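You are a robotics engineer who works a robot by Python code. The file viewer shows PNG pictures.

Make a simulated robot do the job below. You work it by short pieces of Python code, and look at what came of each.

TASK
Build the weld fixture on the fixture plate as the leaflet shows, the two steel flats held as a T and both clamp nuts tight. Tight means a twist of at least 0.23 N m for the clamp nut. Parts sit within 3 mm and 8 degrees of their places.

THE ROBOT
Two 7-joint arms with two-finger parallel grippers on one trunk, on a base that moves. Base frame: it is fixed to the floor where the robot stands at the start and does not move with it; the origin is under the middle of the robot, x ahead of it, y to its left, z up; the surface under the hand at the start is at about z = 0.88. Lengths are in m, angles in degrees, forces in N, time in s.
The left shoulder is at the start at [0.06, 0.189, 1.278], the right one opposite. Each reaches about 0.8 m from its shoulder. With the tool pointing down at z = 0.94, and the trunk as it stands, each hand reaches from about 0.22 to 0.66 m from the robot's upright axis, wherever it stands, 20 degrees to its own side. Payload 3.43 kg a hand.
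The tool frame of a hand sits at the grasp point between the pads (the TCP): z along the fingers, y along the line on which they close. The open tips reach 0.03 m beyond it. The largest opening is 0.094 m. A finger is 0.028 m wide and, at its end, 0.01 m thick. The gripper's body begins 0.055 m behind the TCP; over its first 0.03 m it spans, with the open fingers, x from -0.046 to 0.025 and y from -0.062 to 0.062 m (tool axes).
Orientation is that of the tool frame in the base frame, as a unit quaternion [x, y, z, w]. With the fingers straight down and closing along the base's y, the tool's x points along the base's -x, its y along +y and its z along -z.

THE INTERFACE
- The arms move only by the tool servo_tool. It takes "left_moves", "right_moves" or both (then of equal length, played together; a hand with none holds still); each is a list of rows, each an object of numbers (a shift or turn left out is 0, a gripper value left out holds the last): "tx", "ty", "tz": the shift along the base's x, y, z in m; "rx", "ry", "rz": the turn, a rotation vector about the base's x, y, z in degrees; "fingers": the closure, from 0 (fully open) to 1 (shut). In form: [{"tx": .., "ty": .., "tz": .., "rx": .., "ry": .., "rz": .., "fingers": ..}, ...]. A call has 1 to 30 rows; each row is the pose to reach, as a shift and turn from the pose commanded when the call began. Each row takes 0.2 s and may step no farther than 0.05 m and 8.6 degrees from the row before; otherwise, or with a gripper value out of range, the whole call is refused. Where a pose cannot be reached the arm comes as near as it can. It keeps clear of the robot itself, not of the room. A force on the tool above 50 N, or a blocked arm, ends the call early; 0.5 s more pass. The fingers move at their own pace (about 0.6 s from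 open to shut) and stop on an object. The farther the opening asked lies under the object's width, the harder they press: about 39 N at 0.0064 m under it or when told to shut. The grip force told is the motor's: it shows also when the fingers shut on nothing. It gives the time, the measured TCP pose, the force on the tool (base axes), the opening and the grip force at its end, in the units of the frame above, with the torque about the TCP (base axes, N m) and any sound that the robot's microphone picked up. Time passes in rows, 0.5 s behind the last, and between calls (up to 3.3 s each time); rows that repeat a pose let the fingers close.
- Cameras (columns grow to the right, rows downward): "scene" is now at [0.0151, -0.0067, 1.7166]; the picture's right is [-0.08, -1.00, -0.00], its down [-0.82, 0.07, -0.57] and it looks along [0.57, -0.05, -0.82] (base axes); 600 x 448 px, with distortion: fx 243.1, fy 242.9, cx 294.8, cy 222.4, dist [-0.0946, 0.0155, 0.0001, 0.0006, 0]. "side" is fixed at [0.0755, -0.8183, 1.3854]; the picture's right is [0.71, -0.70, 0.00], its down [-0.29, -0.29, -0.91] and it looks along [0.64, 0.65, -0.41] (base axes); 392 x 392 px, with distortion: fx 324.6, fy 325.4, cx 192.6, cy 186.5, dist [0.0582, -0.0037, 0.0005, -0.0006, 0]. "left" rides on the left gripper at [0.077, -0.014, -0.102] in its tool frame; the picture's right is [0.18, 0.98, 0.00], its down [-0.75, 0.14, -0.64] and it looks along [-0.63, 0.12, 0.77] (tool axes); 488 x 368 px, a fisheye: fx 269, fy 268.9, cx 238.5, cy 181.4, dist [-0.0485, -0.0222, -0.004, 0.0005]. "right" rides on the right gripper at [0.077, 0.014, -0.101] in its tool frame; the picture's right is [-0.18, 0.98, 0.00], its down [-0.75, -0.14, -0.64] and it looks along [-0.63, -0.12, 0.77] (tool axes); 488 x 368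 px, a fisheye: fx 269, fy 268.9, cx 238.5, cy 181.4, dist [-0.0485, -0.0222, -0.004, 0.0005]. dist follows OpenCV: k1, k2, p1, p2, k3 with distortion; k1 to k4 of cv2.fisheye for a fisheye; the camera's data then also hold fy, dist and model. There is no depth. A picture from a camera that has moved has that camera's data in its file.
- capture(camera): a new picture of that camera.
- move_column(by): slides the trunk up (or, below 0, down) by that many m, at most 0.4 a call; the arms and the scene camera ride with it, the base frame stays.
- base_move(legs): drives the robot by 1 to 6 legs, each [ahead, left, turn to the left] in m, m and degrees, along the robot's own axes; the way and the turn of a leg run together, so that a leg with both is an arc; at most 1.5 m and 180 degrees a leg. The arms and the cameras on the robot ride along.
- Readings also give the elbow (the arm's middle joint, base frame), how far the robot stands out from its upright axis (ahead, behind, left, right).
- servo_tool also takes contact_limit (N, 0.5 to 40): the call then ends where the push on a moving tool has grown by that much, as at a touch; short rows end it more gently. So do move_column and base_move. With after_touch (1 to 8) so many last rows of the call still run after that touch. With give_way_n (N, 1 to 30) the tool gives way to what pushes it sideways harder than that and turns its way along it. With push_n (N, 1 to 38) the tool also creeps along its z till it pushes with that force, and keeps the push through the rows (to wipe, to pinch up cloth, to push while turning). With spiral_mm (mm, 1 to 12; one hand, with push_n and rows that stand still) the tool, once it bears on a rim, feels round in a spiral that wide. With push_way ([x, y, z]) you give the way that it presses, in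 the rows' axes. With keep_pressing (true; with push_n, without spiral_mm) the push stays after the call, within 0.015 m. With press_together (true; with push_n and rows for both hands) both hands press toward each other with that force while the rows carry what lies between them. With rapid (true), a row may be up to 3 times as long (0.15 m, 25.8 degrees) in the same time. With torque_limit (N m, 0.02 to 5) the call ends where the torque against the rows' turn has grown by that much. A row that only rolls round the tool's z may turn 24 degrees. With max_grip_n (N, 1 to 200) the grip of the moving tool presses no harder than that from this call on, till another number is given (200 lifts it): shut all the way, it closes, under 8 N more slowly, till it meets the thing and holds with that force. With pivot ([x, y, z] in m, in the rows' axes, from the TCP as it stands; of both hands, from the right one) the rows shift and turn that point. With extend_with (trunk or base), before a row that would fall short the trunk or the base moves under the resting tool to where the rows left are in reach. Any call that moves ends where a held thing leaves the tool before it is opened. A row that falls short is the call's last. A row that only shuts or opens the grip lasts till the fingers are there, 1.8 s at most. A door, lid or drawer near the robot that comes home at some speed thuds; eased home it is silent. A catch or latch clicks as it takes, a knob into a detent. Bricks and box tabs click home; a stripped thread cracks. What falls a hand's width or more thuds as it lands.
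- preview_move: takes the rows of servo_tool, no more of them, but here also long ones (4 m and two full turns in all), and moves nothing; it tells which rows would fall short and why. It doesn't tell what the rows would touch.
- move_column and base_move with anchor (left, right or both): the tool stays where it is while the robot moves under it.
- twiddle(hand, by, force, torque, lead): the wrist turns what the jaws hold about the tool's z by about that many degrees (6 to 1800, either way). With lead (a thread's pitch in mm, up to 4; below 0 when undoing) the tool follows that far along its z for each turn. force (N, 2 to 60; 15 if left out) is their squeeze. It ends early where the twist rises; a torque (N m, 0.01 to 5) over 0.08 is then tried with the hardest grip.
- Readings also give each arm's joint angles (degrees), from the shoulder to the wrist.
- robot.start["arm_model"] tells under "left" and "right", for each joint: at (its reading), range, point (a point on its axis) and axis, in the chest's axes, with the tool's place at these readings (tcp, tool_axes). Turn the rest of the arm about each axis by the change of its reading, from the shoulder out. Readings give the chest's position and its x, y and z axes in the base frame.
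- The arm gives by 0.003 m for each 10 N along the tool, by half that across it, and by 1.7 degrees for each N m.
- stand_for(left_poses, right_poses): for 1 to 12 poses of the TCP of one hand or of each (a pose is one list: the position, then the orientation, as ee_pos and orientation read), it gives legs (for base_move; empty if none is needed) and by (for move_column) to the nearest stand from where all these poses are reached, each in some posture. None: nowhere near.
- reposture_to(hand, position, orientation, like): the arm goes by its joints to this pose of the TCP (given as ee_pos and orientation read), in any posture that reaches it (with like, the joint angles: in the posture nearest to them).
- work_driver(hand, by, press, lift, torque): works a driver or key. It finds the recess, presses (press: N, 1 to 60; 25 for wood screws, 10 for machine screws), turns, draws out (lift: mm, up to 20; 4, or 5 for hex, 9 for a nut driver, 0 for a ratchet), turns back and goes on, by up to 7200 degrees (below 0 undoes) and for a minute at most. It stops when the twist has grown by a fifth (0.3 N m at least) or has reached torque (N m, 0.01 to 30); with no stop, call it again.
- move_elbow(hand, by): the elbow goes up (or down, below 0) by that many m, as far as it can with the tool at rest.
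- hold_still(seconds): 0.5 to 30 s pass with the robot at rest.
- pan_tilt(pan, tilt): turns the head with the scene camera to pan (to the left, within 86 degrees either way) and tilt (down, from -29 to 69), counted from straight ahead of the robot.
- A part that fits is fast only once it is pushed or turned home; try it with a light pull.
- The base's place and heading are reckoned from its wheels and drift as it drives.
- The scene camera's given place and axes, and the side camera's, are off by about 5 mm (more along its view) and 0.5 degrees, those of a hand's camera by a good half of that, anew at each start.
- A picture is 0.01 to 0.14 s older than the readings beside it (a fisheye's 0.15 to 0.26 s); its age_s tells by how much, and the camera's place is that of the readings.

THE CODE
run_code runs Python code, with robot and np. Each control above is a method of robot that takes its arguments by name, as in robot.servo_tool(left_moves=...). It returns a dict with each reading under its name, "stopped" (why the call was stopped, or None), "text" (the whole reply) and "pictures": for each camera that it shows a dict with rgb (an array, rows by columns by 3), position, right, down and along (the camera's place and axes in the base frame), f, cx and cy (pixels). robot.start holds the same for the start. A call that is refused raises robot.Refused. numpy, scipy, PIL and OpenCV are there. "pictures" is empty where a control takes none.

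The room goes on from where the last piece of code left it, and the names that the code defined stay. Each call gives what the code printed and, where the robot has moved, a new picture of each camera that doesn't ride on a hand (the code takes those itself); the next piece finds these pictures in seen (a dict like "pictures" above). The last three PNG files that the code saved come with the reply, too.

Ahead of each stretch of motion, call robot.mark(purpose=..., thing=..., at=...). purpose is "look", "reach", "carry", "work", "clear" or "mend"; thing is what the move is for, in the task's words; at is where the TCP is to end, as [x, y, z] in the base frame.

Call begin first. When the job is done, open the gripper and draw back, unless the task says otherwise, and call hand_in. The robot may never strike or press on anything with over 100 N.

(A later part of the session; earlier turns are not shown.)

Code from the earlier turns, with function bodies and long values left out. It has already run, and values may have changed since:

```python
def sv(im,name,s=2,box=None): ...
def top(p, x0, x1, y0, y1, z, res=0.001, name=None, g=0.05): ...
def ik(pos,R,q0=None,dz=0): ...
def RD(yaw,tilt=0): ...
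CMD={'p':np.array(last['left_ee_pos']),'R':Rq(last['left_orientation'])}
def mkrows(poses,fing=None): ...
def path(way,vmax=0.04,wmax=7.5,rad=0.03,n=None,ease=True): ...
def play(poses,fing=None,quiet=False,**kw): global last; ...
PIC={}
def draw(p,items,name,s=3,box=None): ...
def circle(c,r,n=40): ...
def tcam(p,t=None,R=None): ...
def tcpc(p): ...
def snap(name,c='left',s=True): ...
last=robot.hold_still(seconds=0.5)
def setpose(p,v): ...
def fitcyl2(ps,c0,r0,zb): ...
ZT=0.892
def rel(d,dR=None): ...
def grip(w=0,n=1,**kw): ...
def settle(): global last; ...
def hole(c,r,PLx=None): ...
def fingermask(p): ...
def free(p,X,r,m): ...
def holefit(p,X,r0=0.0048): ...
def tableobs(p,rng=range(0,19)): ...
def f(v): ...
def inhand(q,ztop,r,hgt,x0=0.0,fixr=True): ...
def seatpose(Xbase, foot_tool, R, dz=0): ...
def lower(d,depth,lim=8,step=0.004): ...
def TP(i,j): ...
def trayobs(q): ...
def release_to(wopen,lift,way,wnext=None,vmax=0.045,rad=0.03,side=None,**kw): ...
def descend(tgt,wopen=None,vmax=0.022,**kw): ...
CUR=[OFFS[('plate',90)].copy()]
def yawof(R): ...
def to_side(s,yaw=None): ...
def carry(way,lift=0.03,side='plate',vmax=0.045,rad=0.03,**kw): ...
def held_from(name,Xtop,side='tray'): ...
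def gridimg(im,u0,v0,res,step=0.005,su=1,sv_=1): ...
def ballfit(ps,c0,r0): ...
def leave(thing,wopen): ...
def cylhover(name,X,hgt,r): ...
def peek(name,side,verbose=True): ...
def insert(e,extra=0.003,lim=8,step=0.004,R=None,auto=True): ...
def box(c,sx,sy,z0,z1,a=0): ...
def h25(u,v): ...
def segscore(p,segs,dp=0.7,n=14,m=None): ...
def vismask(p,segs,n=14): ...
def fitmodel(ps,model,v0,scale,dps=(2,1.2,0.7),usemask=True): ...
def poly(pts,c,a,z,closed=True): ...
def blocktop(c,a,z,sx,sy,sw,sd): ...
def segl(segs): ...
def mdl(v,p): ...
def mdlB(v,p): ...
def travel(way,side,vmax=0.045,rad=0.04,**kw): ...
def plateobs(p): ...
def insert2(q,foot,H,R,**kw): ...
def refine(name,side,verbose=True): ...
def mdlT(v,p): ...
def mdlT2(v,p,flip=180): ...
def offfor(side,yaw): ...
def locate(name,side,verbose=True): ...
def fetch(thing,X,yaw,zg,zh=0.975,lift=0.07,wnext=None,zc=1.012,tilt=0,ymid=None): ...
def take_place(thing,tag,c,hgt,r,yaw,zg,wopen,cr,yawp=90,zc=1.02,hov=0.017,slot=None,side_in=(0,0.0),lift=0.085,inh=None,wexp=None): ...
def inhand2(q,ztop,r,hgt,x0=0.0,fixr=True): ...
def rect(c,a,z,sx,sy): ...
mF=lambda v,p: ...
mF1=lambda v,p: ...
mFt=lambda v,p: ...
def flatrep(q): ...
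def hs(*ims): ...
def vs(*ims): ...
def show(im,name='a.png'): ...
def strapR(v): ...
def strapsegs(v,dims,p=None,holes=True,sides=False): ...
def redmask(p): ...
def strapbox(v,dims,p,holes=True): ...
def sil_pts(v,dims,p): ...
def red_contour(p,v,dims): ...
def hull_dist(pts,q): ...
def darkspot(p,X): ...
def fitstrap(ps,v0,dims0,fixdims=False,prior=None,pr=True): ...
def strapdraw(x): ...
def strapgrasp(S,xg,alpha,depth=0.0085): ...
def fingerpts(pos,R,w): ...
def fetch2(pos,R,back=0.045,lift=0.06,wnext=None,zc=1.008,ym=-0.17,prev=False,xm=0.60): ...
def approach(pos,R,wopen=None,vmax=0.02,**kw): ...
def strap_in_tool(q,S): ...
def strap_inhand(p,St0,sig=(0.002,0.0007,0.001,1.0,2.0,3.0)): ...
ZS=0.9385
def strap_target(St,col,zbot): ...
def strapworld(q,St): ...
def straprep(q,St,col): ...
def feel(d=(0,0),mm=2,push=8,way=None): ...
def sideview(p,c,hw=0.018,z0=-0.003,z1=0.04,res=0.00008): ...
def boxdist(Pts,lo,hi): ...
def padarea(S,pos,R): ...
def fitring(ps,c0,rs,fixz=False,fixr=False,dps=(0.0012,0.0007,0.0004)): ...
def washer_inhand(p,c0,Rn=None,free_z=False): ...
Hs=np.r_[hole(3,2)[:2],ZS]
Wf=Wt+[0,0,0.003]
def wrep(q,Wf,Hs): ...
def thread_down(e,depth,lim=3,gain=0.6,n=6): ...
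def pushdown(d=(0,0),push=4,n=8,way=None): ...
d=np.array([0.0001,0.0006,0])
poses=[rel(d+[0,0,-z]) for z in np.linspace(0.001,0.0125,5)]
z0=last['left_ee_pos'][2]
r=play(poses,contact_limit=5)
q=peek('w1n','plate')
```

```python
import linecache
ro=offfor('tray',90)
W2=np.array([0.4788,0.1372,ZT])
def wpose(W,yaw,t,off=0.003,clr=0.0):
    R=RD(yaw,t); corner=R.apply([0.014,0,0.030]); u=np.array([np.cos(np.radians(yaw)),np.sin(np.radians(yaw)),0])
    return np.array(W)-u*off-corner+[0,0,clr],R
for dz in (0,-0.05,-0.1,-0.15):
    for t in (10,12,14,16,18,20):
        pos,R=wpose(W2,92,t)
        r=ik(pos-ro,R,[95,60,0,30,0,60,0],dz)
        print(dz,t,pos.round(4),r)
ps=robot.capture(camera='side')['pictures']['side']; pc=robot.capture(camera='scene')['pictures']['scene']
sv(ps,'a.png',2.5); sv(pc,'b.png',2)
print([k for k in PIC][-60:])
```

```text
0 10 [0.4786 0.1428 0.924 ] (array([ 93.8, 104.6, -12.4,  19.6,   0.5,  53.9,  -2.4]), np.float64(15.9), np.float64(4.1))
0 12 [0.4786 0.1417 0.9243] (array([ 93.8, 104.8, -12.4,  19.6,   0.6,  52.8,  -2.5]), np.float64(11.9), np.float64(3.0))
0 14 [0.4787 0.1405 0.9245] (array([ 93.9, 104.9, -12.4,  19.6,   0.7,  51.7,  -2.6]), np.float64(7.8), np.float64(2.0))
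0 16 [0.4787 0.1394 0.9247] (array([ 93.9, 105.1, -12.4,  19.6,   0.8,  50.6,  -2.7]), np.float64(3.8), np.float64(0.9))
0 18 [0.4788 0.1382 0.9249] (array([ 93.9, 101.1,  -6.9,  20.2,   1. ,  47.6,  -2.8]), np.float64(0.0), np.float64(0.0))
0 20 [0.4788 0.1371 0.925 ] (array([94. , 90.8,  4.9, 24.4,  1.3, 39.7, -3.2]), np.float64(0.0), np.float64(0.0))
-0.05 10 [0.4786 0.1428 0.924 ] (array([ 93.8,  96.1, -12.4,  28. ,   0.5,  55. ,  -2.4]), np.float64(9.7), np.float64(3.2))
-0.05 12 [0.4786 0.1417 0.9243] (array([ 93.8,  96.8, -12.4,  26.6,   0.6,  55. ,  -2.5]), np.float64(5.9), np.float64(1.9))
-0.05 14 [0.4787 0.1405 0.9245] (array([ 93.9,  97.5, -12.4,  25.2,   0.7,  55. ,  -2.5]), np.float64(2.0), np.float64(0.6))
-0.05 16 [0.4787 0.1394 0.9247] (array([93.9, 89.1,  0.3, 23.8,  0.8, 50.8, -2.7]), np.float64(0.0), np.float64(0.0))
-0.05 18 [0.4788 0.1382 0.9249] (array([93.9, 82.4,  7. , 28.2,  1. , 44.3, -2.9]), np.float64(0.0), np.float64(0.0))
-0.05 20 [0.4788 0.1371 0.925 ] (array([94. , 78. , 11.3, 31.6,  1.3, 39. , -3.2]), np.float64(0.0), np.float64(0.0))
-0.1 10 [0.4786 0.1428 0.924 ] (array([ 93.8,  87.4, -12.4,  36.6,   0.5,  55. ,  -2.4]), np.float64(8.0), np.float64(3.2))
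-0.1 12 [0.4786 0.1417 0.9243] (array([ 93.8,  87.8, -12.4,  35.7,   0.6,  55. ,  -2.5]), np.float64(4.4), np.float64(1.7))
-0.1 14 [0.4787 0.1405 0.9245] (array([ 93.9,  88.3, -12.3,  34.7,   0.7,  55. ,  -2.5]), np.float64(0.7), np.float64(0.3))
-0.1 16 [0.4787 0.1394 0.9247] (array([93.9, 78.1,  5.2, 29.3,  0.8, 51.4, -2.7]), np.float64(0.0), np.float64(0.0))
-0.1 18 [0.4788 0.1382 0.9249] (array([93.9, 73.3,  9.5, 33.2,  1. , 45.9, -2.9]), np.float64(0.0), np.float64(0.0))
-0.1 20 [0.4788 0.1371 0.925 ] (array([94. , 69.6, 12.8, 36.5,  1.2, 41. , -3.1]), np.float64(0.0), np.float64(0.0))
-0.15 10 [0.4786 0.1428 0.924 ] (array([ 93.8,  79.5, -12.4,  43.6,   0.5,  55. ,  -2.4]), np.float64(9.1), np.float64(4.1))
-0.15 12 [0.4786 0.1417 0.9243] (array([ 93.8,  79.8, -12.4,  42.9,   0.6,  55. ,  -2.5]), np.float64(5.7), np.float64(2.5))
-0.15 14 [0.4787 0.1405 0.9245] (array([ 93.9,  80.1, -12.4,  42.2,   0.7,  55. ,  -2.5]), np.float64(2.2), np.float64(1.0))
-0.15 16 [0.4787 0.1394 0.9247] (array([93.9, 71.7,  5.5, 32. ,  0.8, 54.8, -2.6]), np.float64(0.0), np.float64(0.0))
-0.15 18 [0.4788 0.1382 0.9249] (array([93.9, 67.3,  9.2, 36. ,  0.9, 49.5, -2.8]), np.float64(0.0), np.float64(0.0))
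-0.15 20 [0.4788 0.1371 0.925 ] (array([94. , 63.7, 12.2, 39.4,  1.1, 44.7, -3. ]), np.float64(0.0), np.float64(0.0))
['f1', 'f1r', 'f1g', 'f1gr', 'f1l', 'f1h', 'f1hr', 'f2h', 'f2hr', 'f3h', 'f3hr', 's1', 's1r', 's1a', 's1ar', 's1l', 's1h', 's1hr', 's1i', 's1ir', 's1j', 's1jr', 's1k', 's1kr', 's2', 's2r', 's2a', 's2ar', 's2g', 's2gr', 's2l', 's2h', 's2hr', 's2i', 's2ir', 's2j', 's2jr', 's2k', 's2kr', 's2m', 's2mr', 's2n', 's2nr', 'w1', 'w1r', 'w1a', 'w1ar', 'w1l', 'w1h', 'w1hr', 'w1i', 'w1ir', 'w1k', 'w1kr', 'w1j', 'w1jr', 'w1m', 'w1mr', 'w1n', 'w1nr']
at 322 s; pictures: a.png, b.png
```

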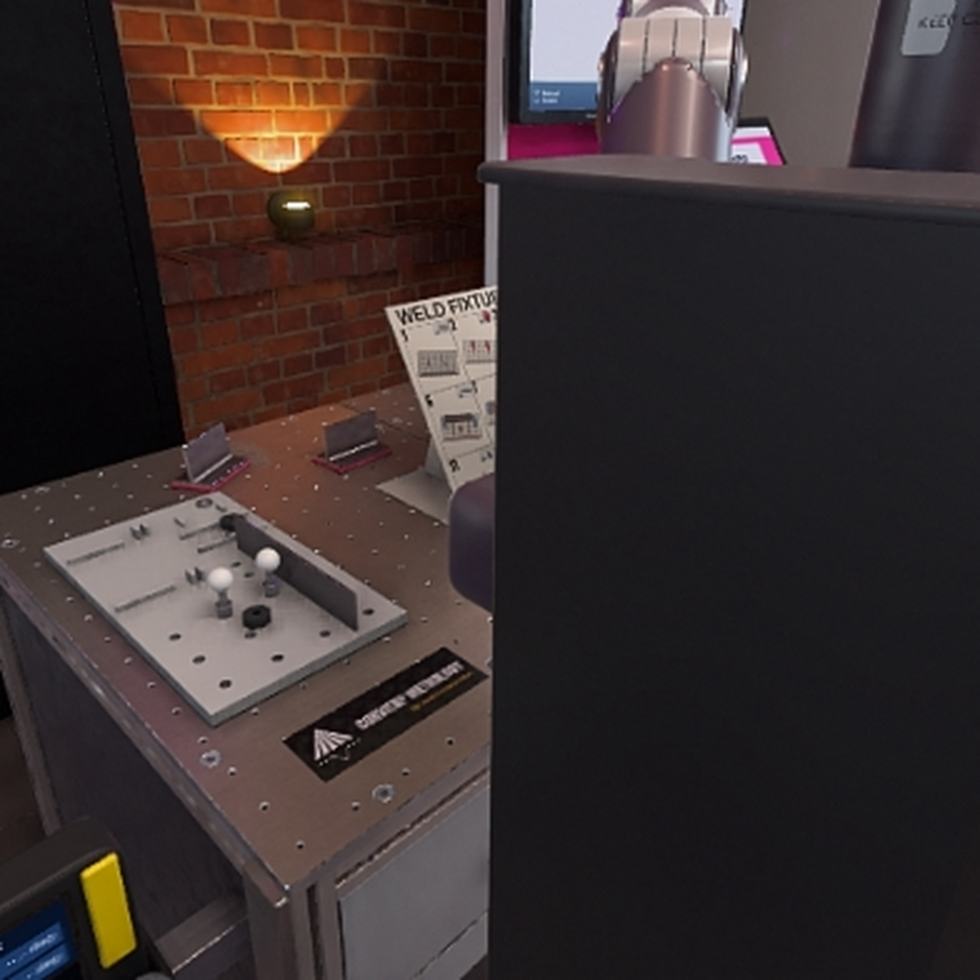

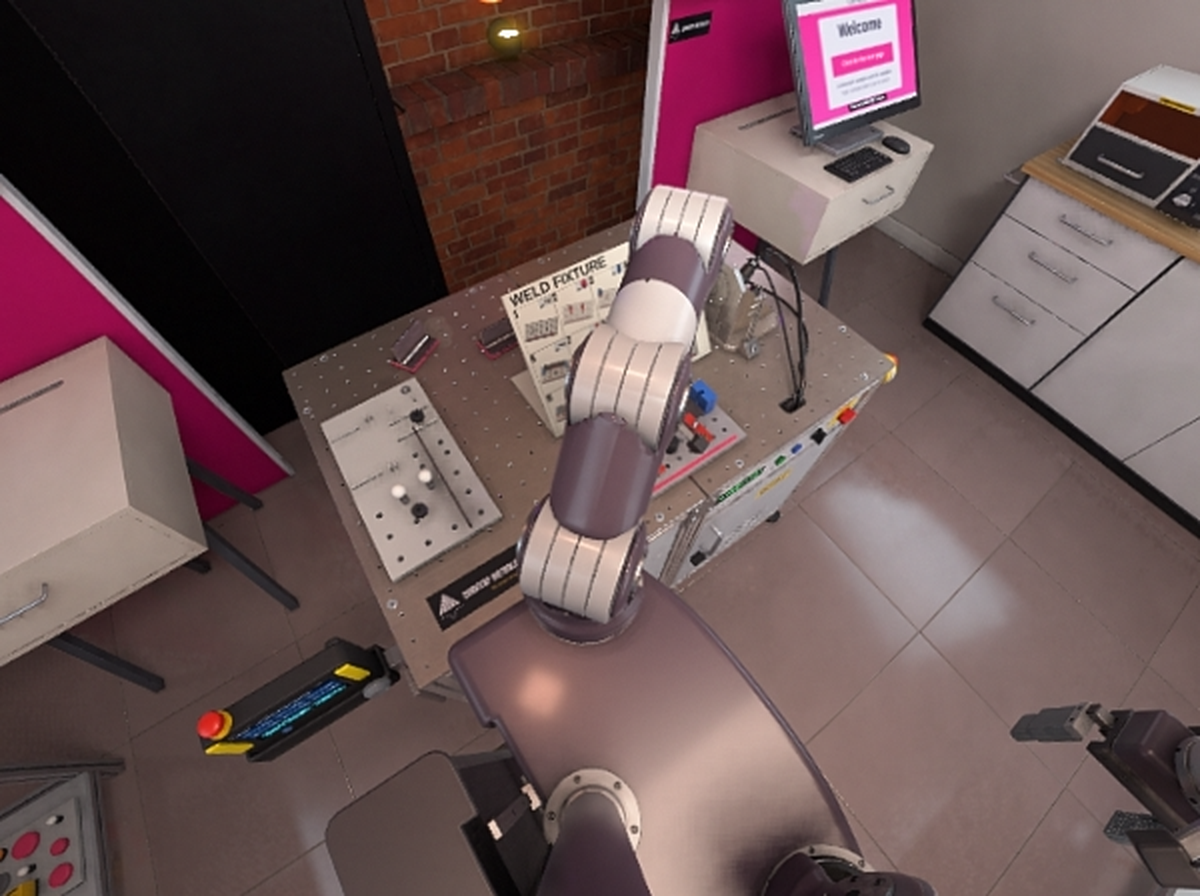

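```python
pos,R=wpose(W2,93,20.5); hv=pos-R.apply([0,0,0.035]); print(pos,hv)
def chk(way,vmax=0.045,rad=0.04,ro_=None):
    poses=path(way,vmax,7.5,rad); q=None
    for p_,R_ in poses:
        q,e1,e2=ik(p_-CUR[0],R_,q); print(p_.round(3),q,e1,e2)
    print(len(poses),robot.preview_move(left_moves=mkrows(poses[:30]))['text'])
way=[rel([0,0,0.052]),([0.585,-0.21,1.012],RD(90)),([0.50,-0.02,1.008],RD(92,8)),(np.r_[hv[0],hv[1]-0.012,0.99],R),(hv,R)]
chk(way)
print(robot.preview_move(left_moves=mkrows([way[0],way[1],way[2],way[3],way[4],(pos+[0,0,-0.003],R)]))['text'])
```

```text
[0.47882056 0.13680773 0.92500307] [0.47946205 0.12456727 0.9577866 ]
[ 0.794 -0.305  0.978] [ 35.3  43.7  13.9 114.8   0.3   7.4  54.1] 0.0 0.0
[ 0.777 -0.298  1.006] [ 38.   38.5  13.1 118.8   0.2   9.4  51.4] 0.0 0.0
[ 0.737 -0.279  1.007] [ 45.4  36.6  14.4 122.1   0.3   6.7  43.9] 0.0 0.0
[ 0.696 -0.261  1.009] [ 53.6  35.2  15.3 124.4   0.4   4.9  35.7] 0.0 0.0
[ 0.655 -0.242  1.01 ] [ 62.3  34.5  15.7 125.5   0.3   4.2  27. ] 0.0 0.0
[ 0.615 -0.223  1.011] [ 71.2  34.4  15.5 125.3   0.1   4.7  18.4] 0.0 0.0
[ 0.582 -0.196  1.012] [ 78.4  35.9  14.2 122.4  -0.9   7.   12.2] 0.0 0.0
[ 0.562 -0.158  1.011] [ 82.9  38.8  12.1 116.9  -1.8   9.9   9. ] 0.0 0.0
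[ 0.543 -0.117  1.01 ] [ 86.4  42.7   9.7 110.2  -1.4  13.5   5.6] 0.0 0.0
[ 0.525 -0.076  1.009] [ 89.2  47.1   7.2 102.8  -0.7  17.3   2.5] 0.0 0.0
[ 0.508 -0.035  1.008] [91.5 52.2  4.5 94.4  0.  21.4 -0. ] 0.0 0.0
[0.496 0.008 1.004] [92.7 57.8  2.1 85.9  0.4 23.5 -1.2] 0.0 0.0
[0.489 0.052 0.998] [93.2 64.3 -0.4 76.6  0.6 24.6 -1.6] 0.0 0.0
[0.482 0.096 0.992] [93.7 72.1 -3.4 65.5  0.8 26.8 -1.8] 0.0 0.0
[0.479 0.119 0.972] [93.8 80.  -5.6 55.6  0.8 29.3 -1.8] 0.0 0.0
[0.479 0.125 0.958] [93.7 84.2 -6.5 50.9  0.8 30.8 -1.7] 0.0 0.0
16 every row is in reach
every row is in reach
at 322 s; pictures: scene, side
```

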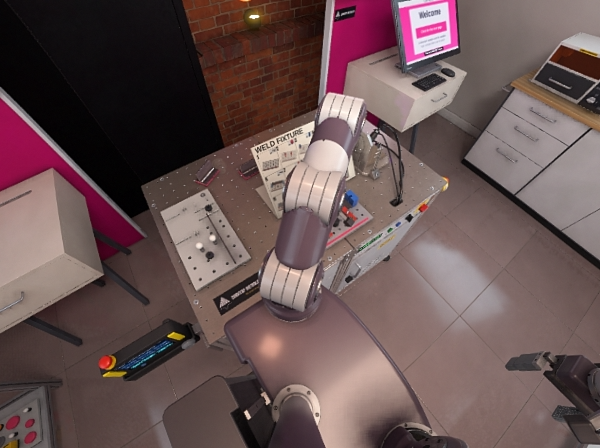

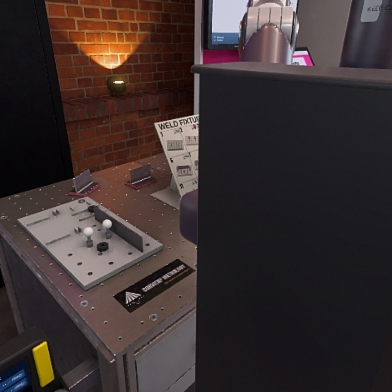

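```python
leave("washer",0.032)
pr=snap('w1rel',s=False)
robot.mark(purpose="reach",thing="second washer",at=[float(x) for x in pos])
travel(way,'tray',rad=0.035); settle()
print(last['left_joint angles'])
q=locate('w2','tray')
c,rs=fitring([q],[0.4788,0.1372,0.895],[0.0108,0.0045],fixz=True); print(c.round(4),rs.round(4),'hand',q['tc'].round(4),'want',hv.round(4))
draw(q,[circle(c,rs[0]),circle(c,rs[1])],'a.png',2.5); sv(pr,'b.png',4,(150,40,340,220))
```

```text
t 326.2 pos [0.4762, 0.1201, 0.961] yaw 92.9 z [-0.023  0.347 -0.937] F [-1.0, 1.1, 0.8] M [-0.01, 0.0, 0.01] w 0.0323 g 0.0 stop None
  >> left joints allow a turn about the tool's z of: [170.0, -170.0]
[93.8, 80.9, -2.3, 51.9, 0.2, 28.8, -1.4]
w2 n 0 8 d [ 2.9 -2.9  0.1] [ 0.06 -0.02 -0.02] res 0.12 TCP [0.48   0.1213 0.9568] map-read [ 3.3  1.  -3.6] z [-0.023  0.352 -0.936]
[0.4789 0.136  0.895 ] [0.0117 0.0031] hand [0.48   0.1213 0.9568] want [0.4795 0.1246 0.9578]
at 327 s; pictures: scene, side, a.png, b.png
```

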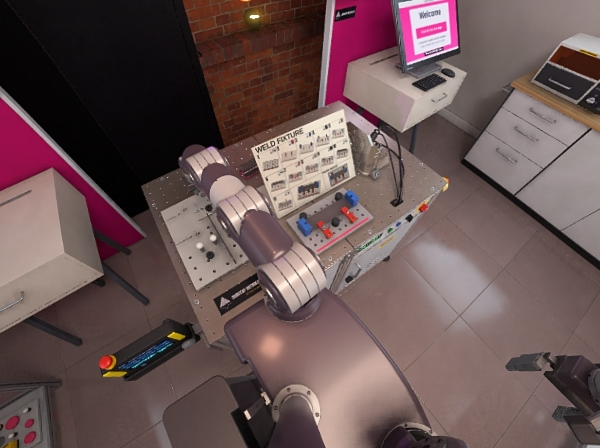

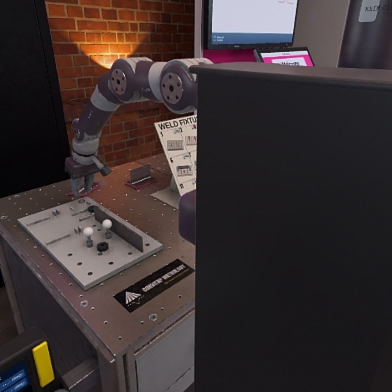

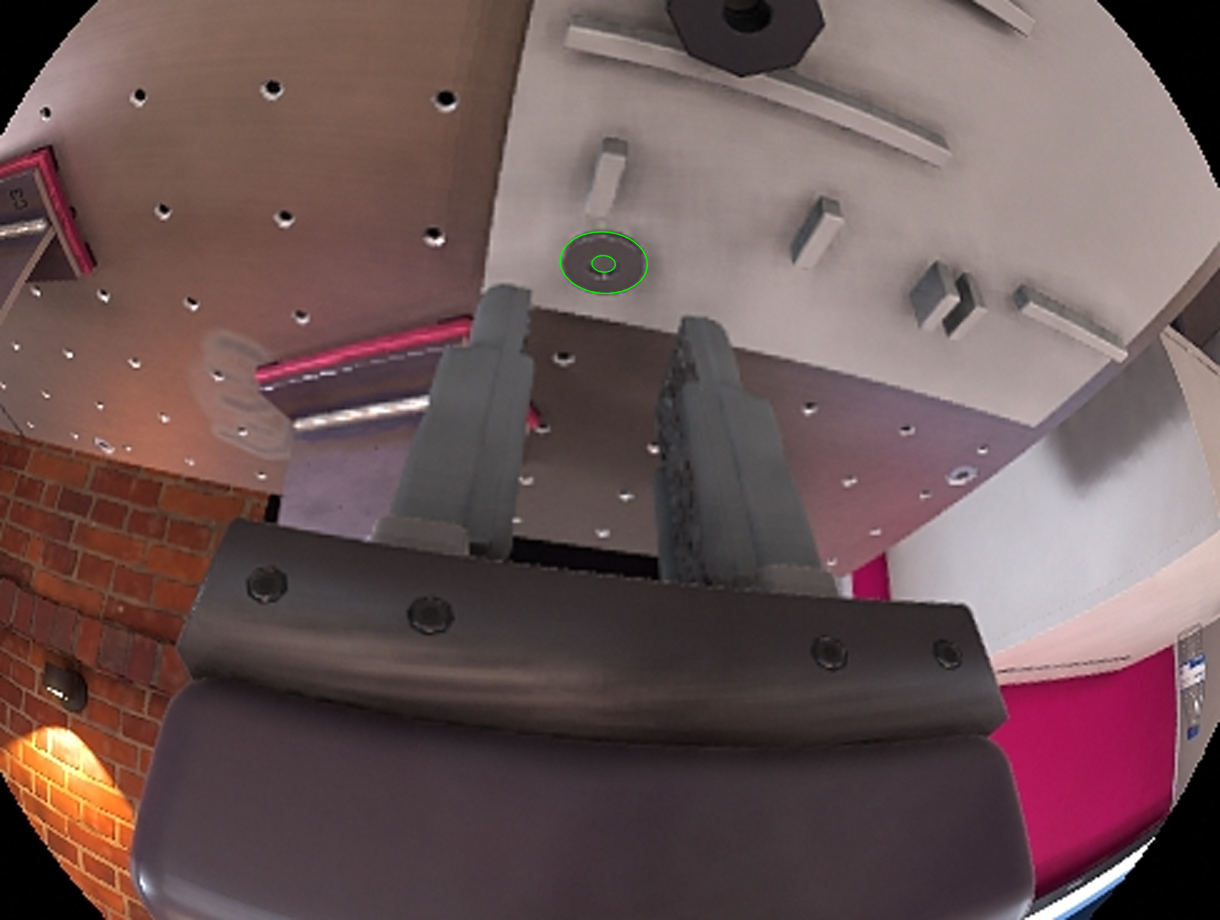

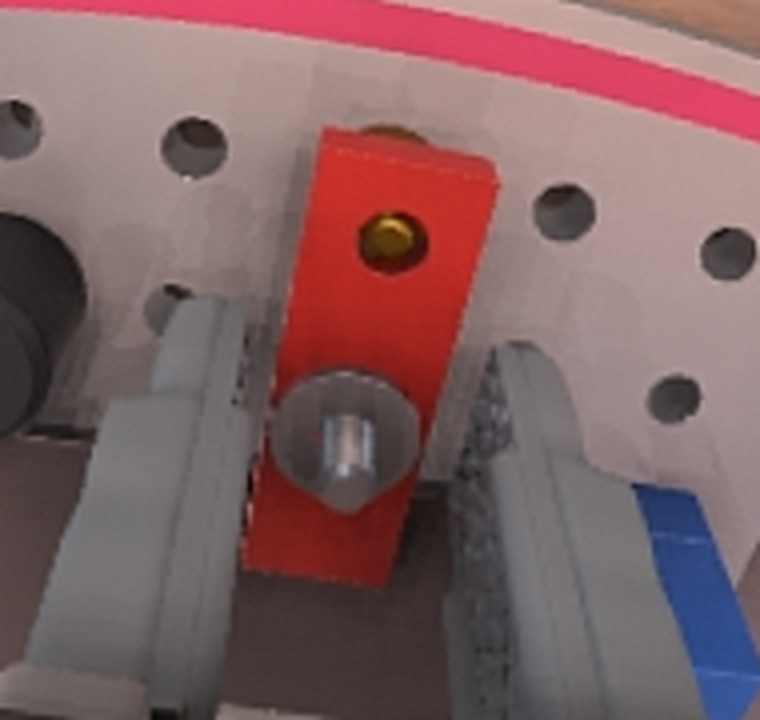

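```python
def washer_world(q,c0):
    ct=q['Rc'].inv().apply(np.array(c0)-q['tc']); 
    yw=yawof(q['Rc']); Rn=q['Rc'].inv()*RD(yw)
    return q['tc']+q['Rc'].apply(washer_inhand(q,ct,Rn))
c=washer_world(q,[0.4788,0.1365,0.895]); print(c.round(4))
im=top(q,0.45,0.51,0.105,0.165,0.895,0.0001,g=0.01)
show(hs(im,draw(q,[circle(c,0.011),circle(c,0.0045),circle(c-[0,0,0.003],0.011)],None,10,(212,75,272,135))))
```

```text
[0.4784 0.1373 0.895 ]
at 327 s; pictures: a.png
```

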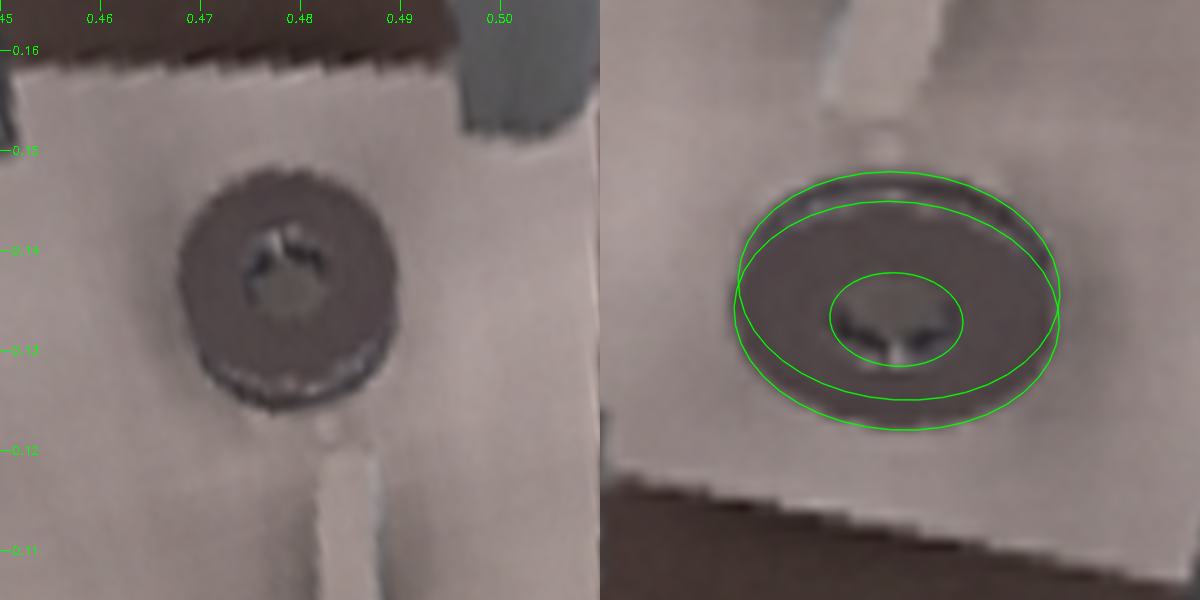

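```python
W2=np.r_[c[:2],ZT]; pos,R=wpose(W2,93,20.5,off=0.003); p0=CMD['p'].copy(); print(p0,pos)
poses=[(np.r_[(0.45*p0[:2]+0.55*pos[:2]),pos[2]+0.021],R)]+[(pos+[0,dy,z],R) for dy,z in((-0.001,0.012),(0,0.007),(0,0.004),(0,0.002),(0,0.0),(0,-0.002),(0,-0.004))]
r=play(poses,contact_limit=3)
if r['stopped']: CMD['p']=CMD['p']+CUR[0]
g=peek('w2a','tray'); cn=g['tc']+g['Rc'].apply([0.014,0,0.030]); print('corner',cn.round(4),'above tray',(cn[2]-ZT)*1000, last['left_joint angles'])
c2=washer_world(g,c); print(c2.round(4),'washer in tool',g['Rc'].inv().apply(c2-g['tc']).round(4))
show(hs(draw(g,[],None,5,(170,50,320,200)),draw(g,[circle(c2,0.011),circle(c2,0.0045)],None,5,(170,50,320,200))))
```

```text
[0.48004206 0.1213026  0.95684094] [0.47845015 0.13688867 0.92500307]
t 329.6 pos [0.4746, 0.1395, 0.9272] yaw 93.1 z [-0.02   0.342 -0.939] F [-0.7, 0.9, 1.0] M [-0.02, 0.02, -0.04] w 0.0323 g 0.1 stop stopped in row 8 (left hand): the force on the tool changed by as much as was asked; the commanded pose now lies on the row's line, as far along as the tool got
  >> left joints allow a turn about the tool's z of: [170.0, -170.0]
  >> stopped in row 8 (left hand): the force on the tool changed by as much as was asked; the commanded pose now lies on the row's line, as far along as the tool got
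w2a n 0 6 d [ 3.1 -3.3 -0.7] [ 0.05  0.11 -0.01] res 0.16 TCP [0.4781 0.1399 0.9248] map-read [ 3.5  0.4 -2.4] z [-0.017  0.347 -0.938]
corner [0.4783 0.1372 0.8918] above tray -0.22861469114154875 [94.0, 97.4, -8.5, 31.4, 0.8, 39.4, -1.8]
[0.4788 0.1371 0.895 ] washer in tool [ 0.013  -0.0005  0.0269]
at 330 s; pictures: scene, side, a.png
```

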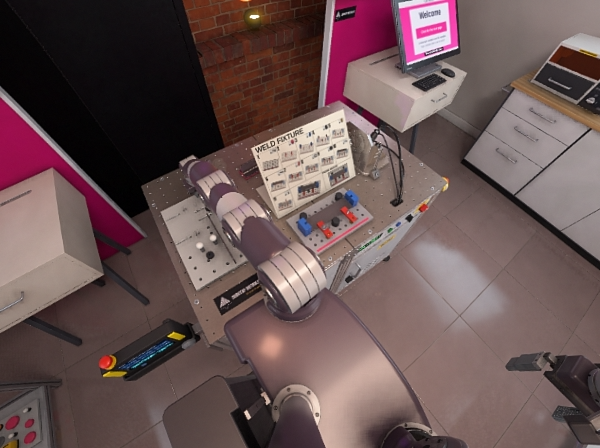

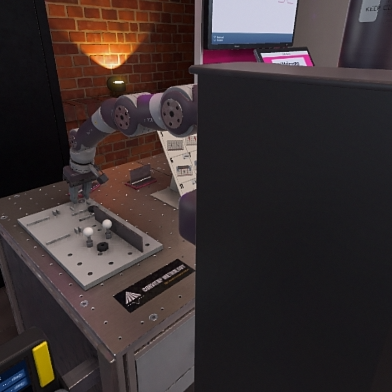

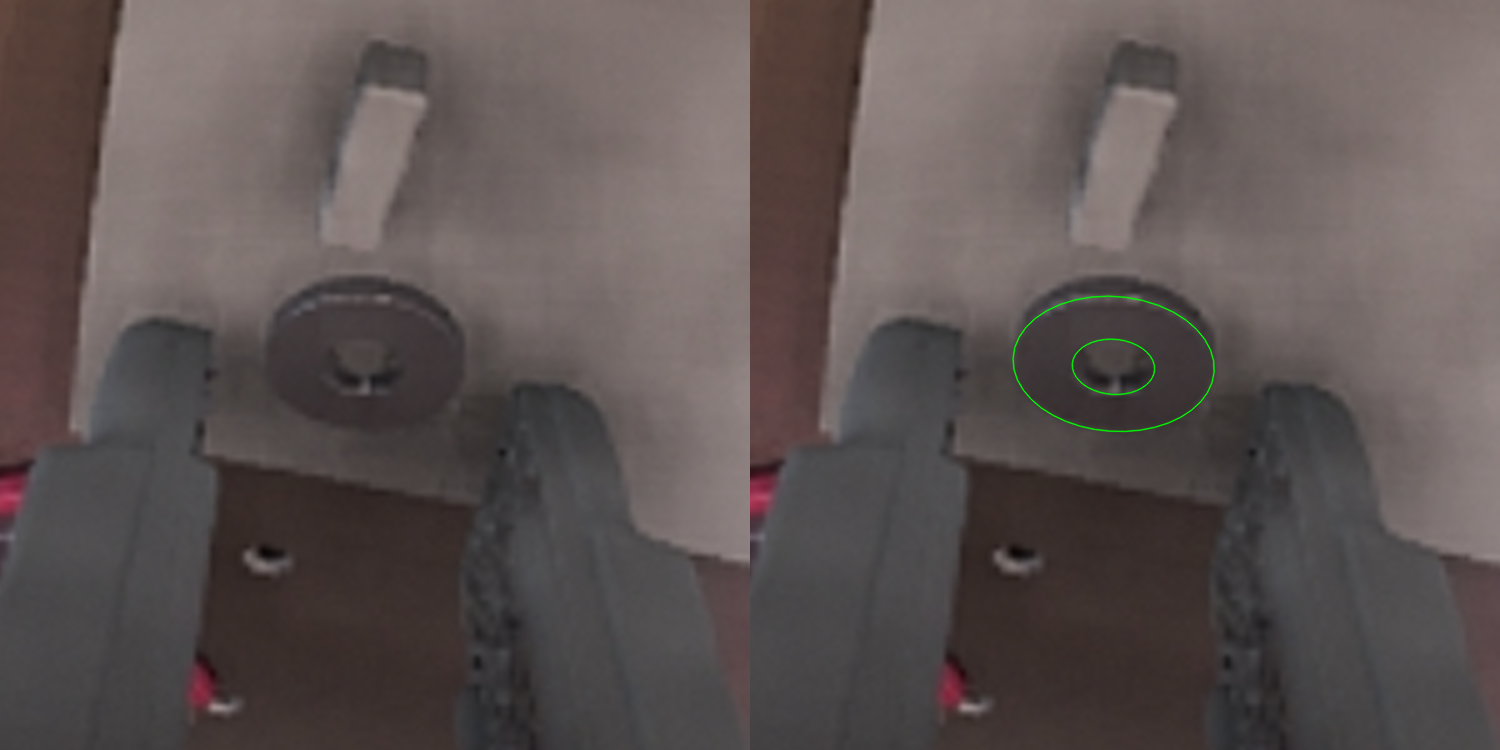

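```python
poses=[rel([0.0003,-0.002,0.0008]),rel([0.0004,-0.003,0.0002]),rel([0.0004,-0.003,-0.001]),rel([0.0004,-0.003,-0.0025])]
r=play(poses,contact_limit=2.5)
if r['stopped']: CMD['p']=CMD['p']+CUR[0]
g=peek('w2b','tray'); cn=g['tc']+g['Rc'].apply([0.014,0,0.030]); print('corner',cn.round(4),'above tray',(cn[2]-ZT)*1000, last['left_joint angles'])
c2=washer_world(g,c); print(c2.round(4),'washer in tool',g['Rc'].inv().apply(c2-g['tc']).round(4))
show(hs(draw(g,[],None,5,(170,50,320,200)),draw(g,[circle(c2,0.011),circle(c2,0.0045)],None,5,(170,50,320,200))))
```

```text
t 330.9 pos [0.4753, 0.1356, 0.928] yaw 93.1 z [-0.018  0.345 -0.938] F [-0.5, -0.6, 1.2] M [0.0, 0.0, 0.03] w 0.0323 g 0.1 stop stopped in row 4 (left hand): the force on the tool changed by as much as was asked; the commanded pose now lies on the row's line, as far along as the tool got
  >> left joints allow a turn about the tool's z of: [170.0, -170.0]
  >> stopped in row 4 (left hand): the force on the tool changed by as much as was asked; the commanded pose now lies on the row's line, as far along as the tool got
w2b n 0 4 d [ 3.9 -2.7 -0.4] [ 0.03  0.11 -0.07] res 0.15 TCP [0.4789 0.1369 0.9248] map-read [ 3.6  1.3 -3.2] z [-0.018  0.345 -0.938]
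corner [0.479  0.1342 0.8918] above tray -0.18276658631299902 [94.0, 94.8, -7.0, 35.0, 0.8, 37.0, -1.8]
[0.4787 0.1373 0.895 ] washer in tool [0.01   0.0002 0.0281]
at 331 s; pictures: scene, side, a.png
```

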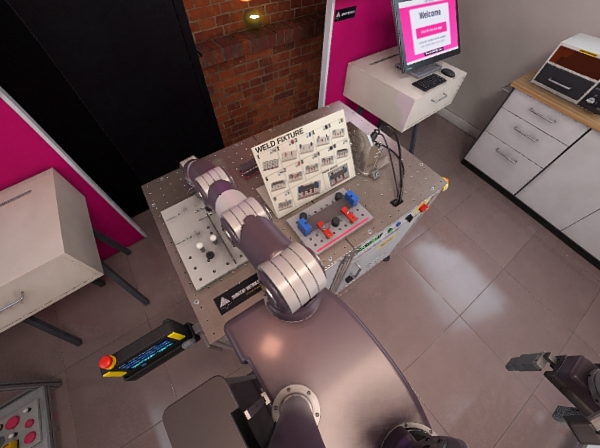

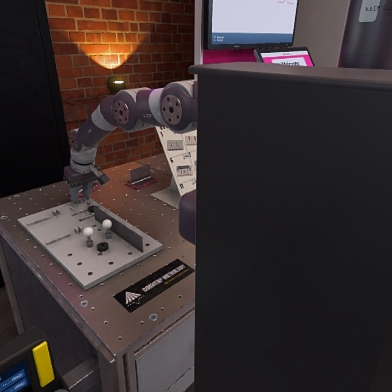

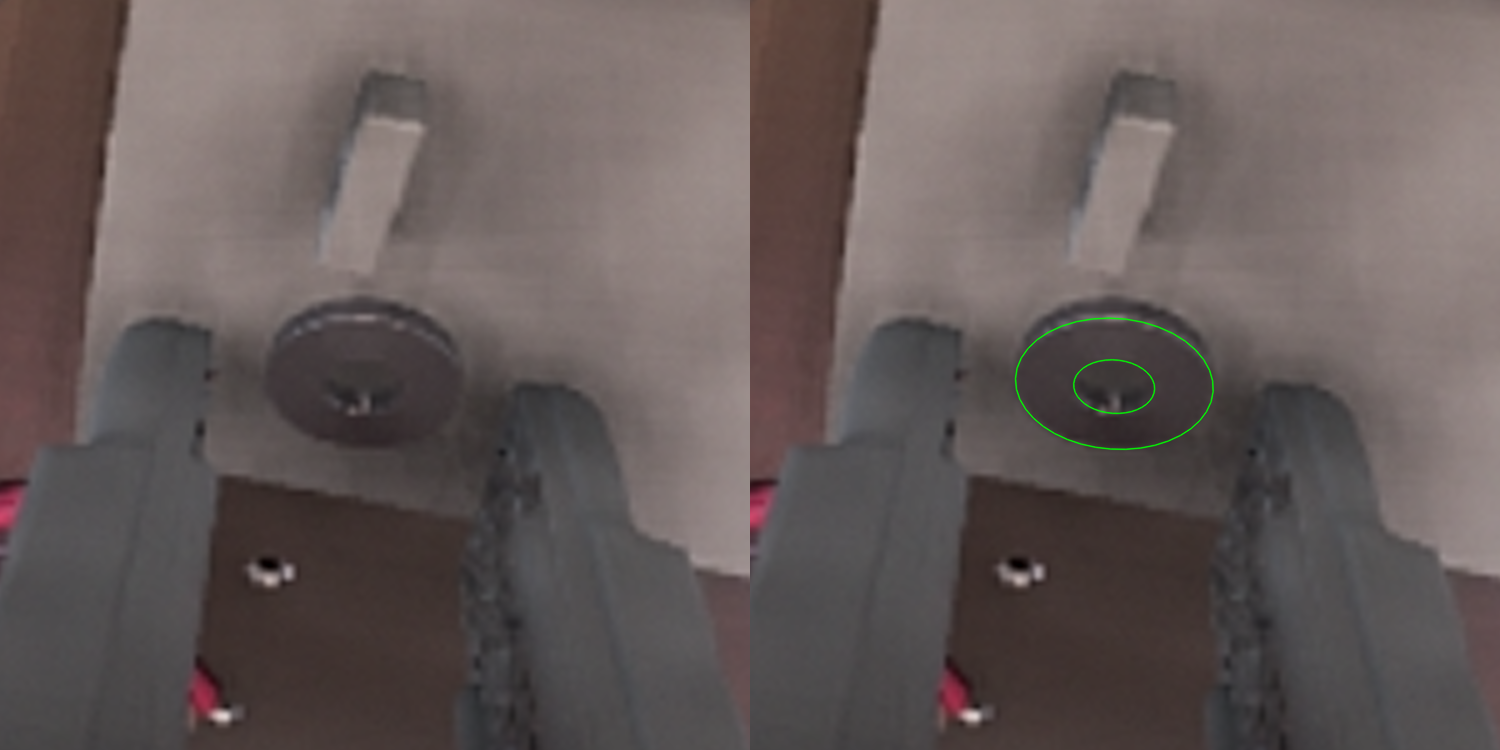

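```python
grip(0)
g2=peek('w2g','tray')
robot.mark(purpose="carry",thing="second washer",at=[0.915,-0.301,0.958])
play([rel([0,-0.3*z,z]) for z in (0.004,0.014,0.028,0.036)])
p=snap('w2l',s=False)
Rn=g['Rc'].inv()*RD(yawof(g['Rc'])); Wt=washer_inhand(p,[0.010,0.0,0.0278],Rn); print(Wt.round(4))
ct=tcam(p)
cir=lambda c,r:np.array(c)+Rn.apply(circle(np.zeros(3),r))
show(hs(draw(g2,[],None,5,(170,50,320,200)),draw(ct,[cir(Wt,0.011),cir(Wt,0.0045)],None,5,(170,50,320,200))))
```

```text
t 332.2 pos [0.4756, 0.1345, 0.9276] yaw 93.1 z [-0.02   0.342 -0.939] F [-0.1, -0.2, 1.0] M [0.04, 0.06, -0.03] w 0.0193 g 38.9 stop None
  >> left joints allow a turn about the tool's z of: [170.0, -170.0]
w2g n 0 4 d [ 3.4 -2.1 -1.7] [ 0.09  0.08 -0.03] res 0.12 TCP [0.479  0.1368 0.9249] map-read [ 3.4  2.3 -2.7] z [-0.018  0.344 -0.939]
t 333.4 pos [0.4763, 0.1236, 0.9637] yaw 93.1 z [-0.019  0.344 -0.939] F [-0.1, -0.1, 0.1] M [0.01, 0.01, -0.01] w 0.0193 g 38.6 stop None
  >> left joints allow a turn about the tool's z of: [170.0, -170.0]
[ 0.0089 -0.0001  0.0282]
at 333 s; pictures: scene, side, a.png
```

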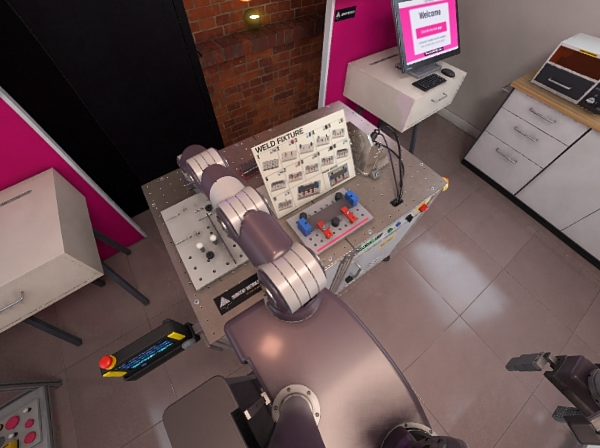

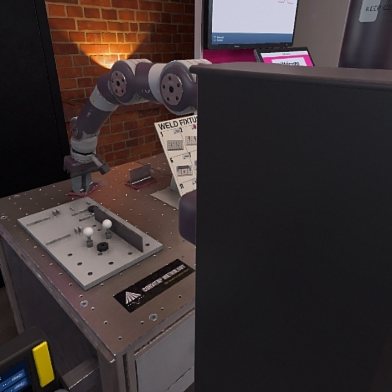

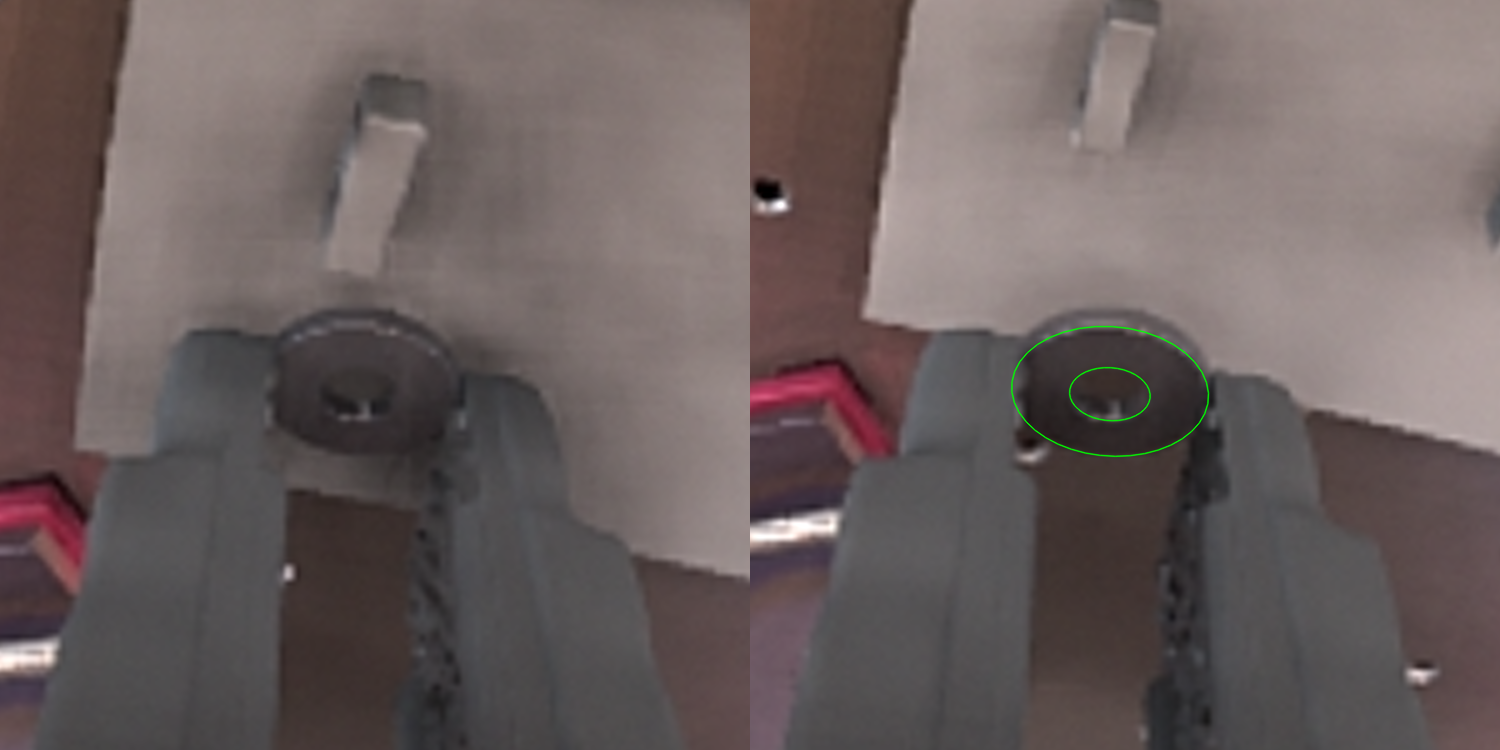

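```python
tl=np.degrees(np.arccos(-g2['Rc'].apply([0,0,1])[2])); print(tl)
Wt2=Wt+Rn.apply([0.0008,0,-0.00075]); Wf=Wt2+Rn.apply([0,0,0.003]); Hs=np.r_[hole(7,2)[:2],ZS]
Rp=RD(30,tl); tp=seatpose(Hs,Wf,Rp,0.008); print(tp[0])
way=[([0.483,0.08,1.005],RD(93,tl)),([0.56,-0.14,1.012],RD(84,tl)),([0.66,-0.25,1.012],RD(60,tl)),([tp[0][0]-0.012,tp[0][1]-0.004,1.005],Rp),tp]
chk(way)
```

```text
20.15244103497798
[ 0.9140358  -0.30121452  0.97829379]
[0.48  0.109 0.977] [93.9 73.8  0.5 58.8  0.9 26.6 -1.9] 0.0 0.0
[0.485 0.076 1.001] [93.6 62.7  4.6 72.4  0.9 20.1 -1.8] 0.0 0.0
[0.498 0.036 1.006] [92.6 54.5  8.9 83.9  2.5 12.5 -4.1] 0.0 0.0
[ 0.513 -0.005  1.008] [91.2 47.4 13.7 93.3  6.8  5.4 -8.7] 0.0 0.0
[ 0.527 -0.045  1.009] [ 89.5  47.5   6.1 108.9 -13.1  -2.8  11.2] 0.0 0.0
[ 0.541 -0.086  1.01 ] [ 87.4  42.6   9.6 116.9  -3.   -9.4   1.5] 0.0 0.0
[ 0.557 -0.126  1.011] [ 84.5  38.8  12.6 124.2  -0.2 -15.9  -0.1] 0.0 0.0
[ 0.58  -0.162  1.012] [ 80.3  36.2  15.3 129.8  -1.2 -21.5  -0.3] 0.0 0.0
[ 0.609 -0.194  1.012] [ 74.3  34.5  17.5 133.9  -1.8 -26.1  -0.8] 0.0 0.0
[ 0.639 -0.226  1.012] [ 67.1  33.3  19.4 137.   -1.4 -30.   -0.9] 0.0 0.0
[ 0.673 -0.25   1.012] [ 58.5  33.1  20.1 137.8   0.1 -31.2  -0.3] 0.0 0.0
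[ 0.713 -0.262  1.01 ] [ 49.8  34.   18.9 135.6   2.5 -28.7   0.8] 0.0 0.0
[ 0.755 -0.272  1.009] [ 42.5  35.6  17.  132.1   4.6 -24.8   0.8] 0.0 0.0
[ 0.798 -0.281  1.008] [ 36.4  37.6  14.8 127.7   6.4 -20.3  -0.3] 0.0 0.0
[ 0.84  -0.291  1.007] [ 31.4  40.2  12.4 122.6   8.  -15.5  -2.2] 0.0 0.0
[ 0.882 -0.301  1.006] [ 27.4  43.5   9.7 116.9   9.7 -10.3  -5.2] 0.0 0.0
[ 0.908 -0.303  0.992] [ 25.6  47.9   8.4 111.7  10.6  -8.2  -6.7] 0.0 0.0
[ 0.914 -0.301  0.978] [ 25.4  50.7   8.4 109.1  10.5  -8.5  -6.5] 0.0 0.0
18 left hand would fall short: row 10, 12, 13 (row 10: joint 2 at its end (1 is at the shoulder); short by 0.04 m and 7.0 degrees; another posture of the arm reaches the last pose; with extend_with the robot looks for a place from which the rows are in reach)
at 333 s; pictures: scene, side
```

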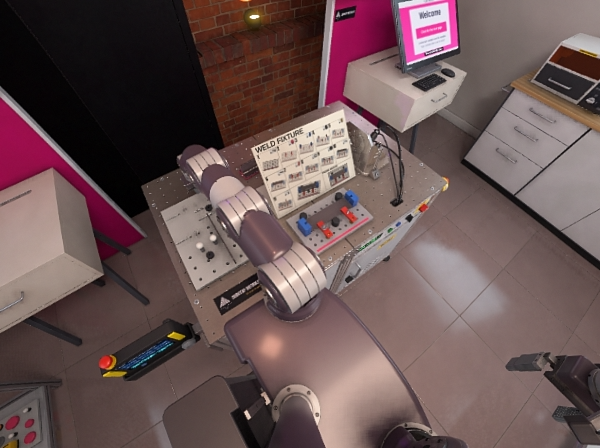

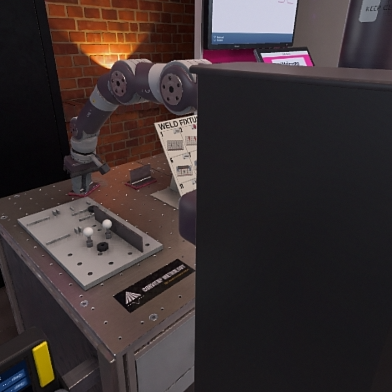

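```python
Rp=RD(26,tl); tp=seatpose(Hs,Wf,Rp,0.008); print(tp[0])
way=[([0.483,0.08,1.005],RD(93,17)),([0.56,-0.14,1.012],RD(83,2)),([0.67,-0.24,1.012],RD(59,0)),([0.80,-0.28,1.01],RD(37.5,5)),([tp[0][0]-0.010,tp[0][1]-0.004,1.005],RD(26.3,tl)),tp]
chk(way)
```

```text
[ 0.91401922 -0.30117593  0.97829379]
[0.48  0.109 0.977] [93.9 74.7 -0.2 57.4  0.8 29.  -1.8] 0.0 0.0
[0.485 0.076 1.001] [93.5 64.7  2.9 69.3  0.5 26.2 -1.5] 0.0 0.0
[0.498 0.036 1.006] [92.4 57.6  6.  79.1  0.4 23.1 -2.2] 0.0 0.0
[ 0.513 -0.005  1.008] [90.9 51.8  8.9 87.7  0.2 20.3 -2.3] 0.0 0.0
[ 0.527 -0.045  1.009] [89.2 46.7 11.4 95.4 -0.1 17.9 -2.2] 0.0 0.0
[ 0.541 -0.086  1.01 ] [ 87.1  42.3  13.7 102.4  -0.4  15.9  -1.7] 0.0 0.0
[ 0.557 -0.126  1.011] [ 84.4  38.5  15.7 108.6  -0.3  14.2  -0.9] 0.0 0.0
[ 0.582 -0.16   1.012] [ 79.7  35.5  17.6 113.7  -0.4  11.5  -1.4] 0.0 0.0
[ 0.614 -0.189  1.012] [ 73.1  33.4  19.1 117.4  -0.9   9.   -1.4] 0.0 0.0
[ 0.646 -0.218  1.012] [ 65.7  32.   20.2 120.   -1.2   7.3  -0.7] 0.0 0.0
[ 0.682 -0.241  1.012] [ 57.8  31.7  20.5 120.6  -0.2   6.7  -0.7] 0.0 0.0
[ 0.722 -0.256  1.011] [ 50.1  32.3  20.3 119.4   1.2   6.   -1.3] 0.0 0.0
[ 0.764 -0.269  1.011] [ 43.1  33.7  19.4 116.8   0.7   6.5  -0.7] 0.0 0.0
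[ 0.805 -0.281  1.01 ] [ 37.1  35.7  18.4 113.4  -0.    6.8  -0.4] 0.0 0.0
[ 0.845 -0.291  1.008] [ 32.4  34.5  22.8 108.9   6.6   2.2  -6.6] 0.0 0.0
[ 0.885 -0.3    1.006] [ 28.2  37.3  21.4 107.2  -2.7  -3.2   2.6] 0.0 0.0
[ 0.909 -0.303  0.992] [ 26.3  40.9  21.5 103.5  -0.5  -6.1   0.1] 0.0 0.0
[ 0.914 -0.301  0.978] [ 26.2  43.8  21.5 101.1  -0.9  -6.6   0.3] 0.0 0.0
18 every row is in reach
at 333 s; pictures: scene, side
```

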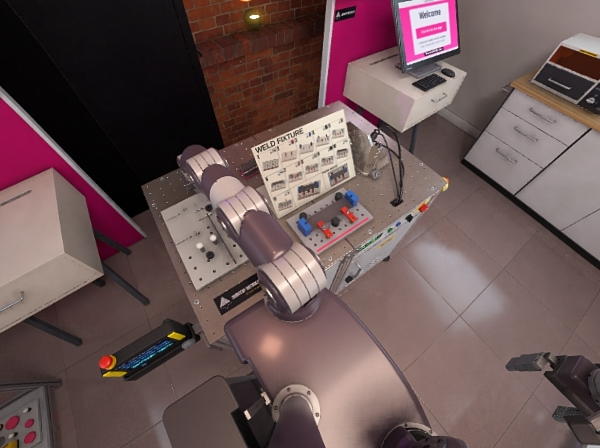

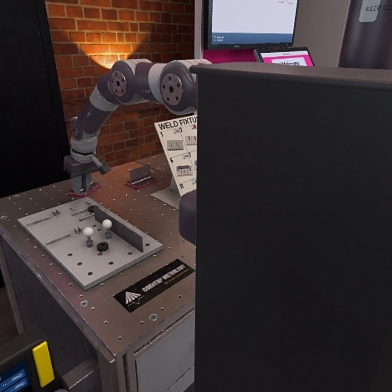

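```python
travel(way,'plate',rad=0.04); settle(); print(last['left_joint angles'])
q=locate('w2h','plate')
Wn=washer_inhand(q,Wt,Rn); print(Wn.round(4),Wt.round(4))
e=wrep(q,Wf,Hs)
cw=q['tc']+q['Rc'].apply(Wt2)
show(hs(draw(q,[circle(cw,0.011),circle(cw,0.0045),circle(Hs,0.004)],None,5,(170,40,320,200)),draw(q,[],None,5,(170,40,320,200))))
```

```text
t 338.3 pos [0.915, -0.3029, 0.9842] yaw 26.2 z [ 0.311  0.151 -0.938] F [-0.4, -1.0, 0.0] M [0.02, -0.02, -0.04] w 0.0196 g 39.3 stop None
  >> left joints allow a turn about the tool's z of: [330.0, -170.0]
[26.2, 37.7, 31.8, 94.2, -4.6, -4.2, 4.1]
w2h n 3 6 d [-1.  -4.3  0.2] [0.16 0.16 0.01] res 0.32 TCP [ 0.9169 -0.3045  0.9804] map-read [ 2.3 -1.7 -3.8] z [ 0.311  0.153 -0.938]
[ 0.0089 -0.0002  0.0282] [ 0.0089 -0.0001  0.0282]
hole-stud [ 2.9 -3.2 10.1]
at 339 s; pictures: scene, side, a.png
```

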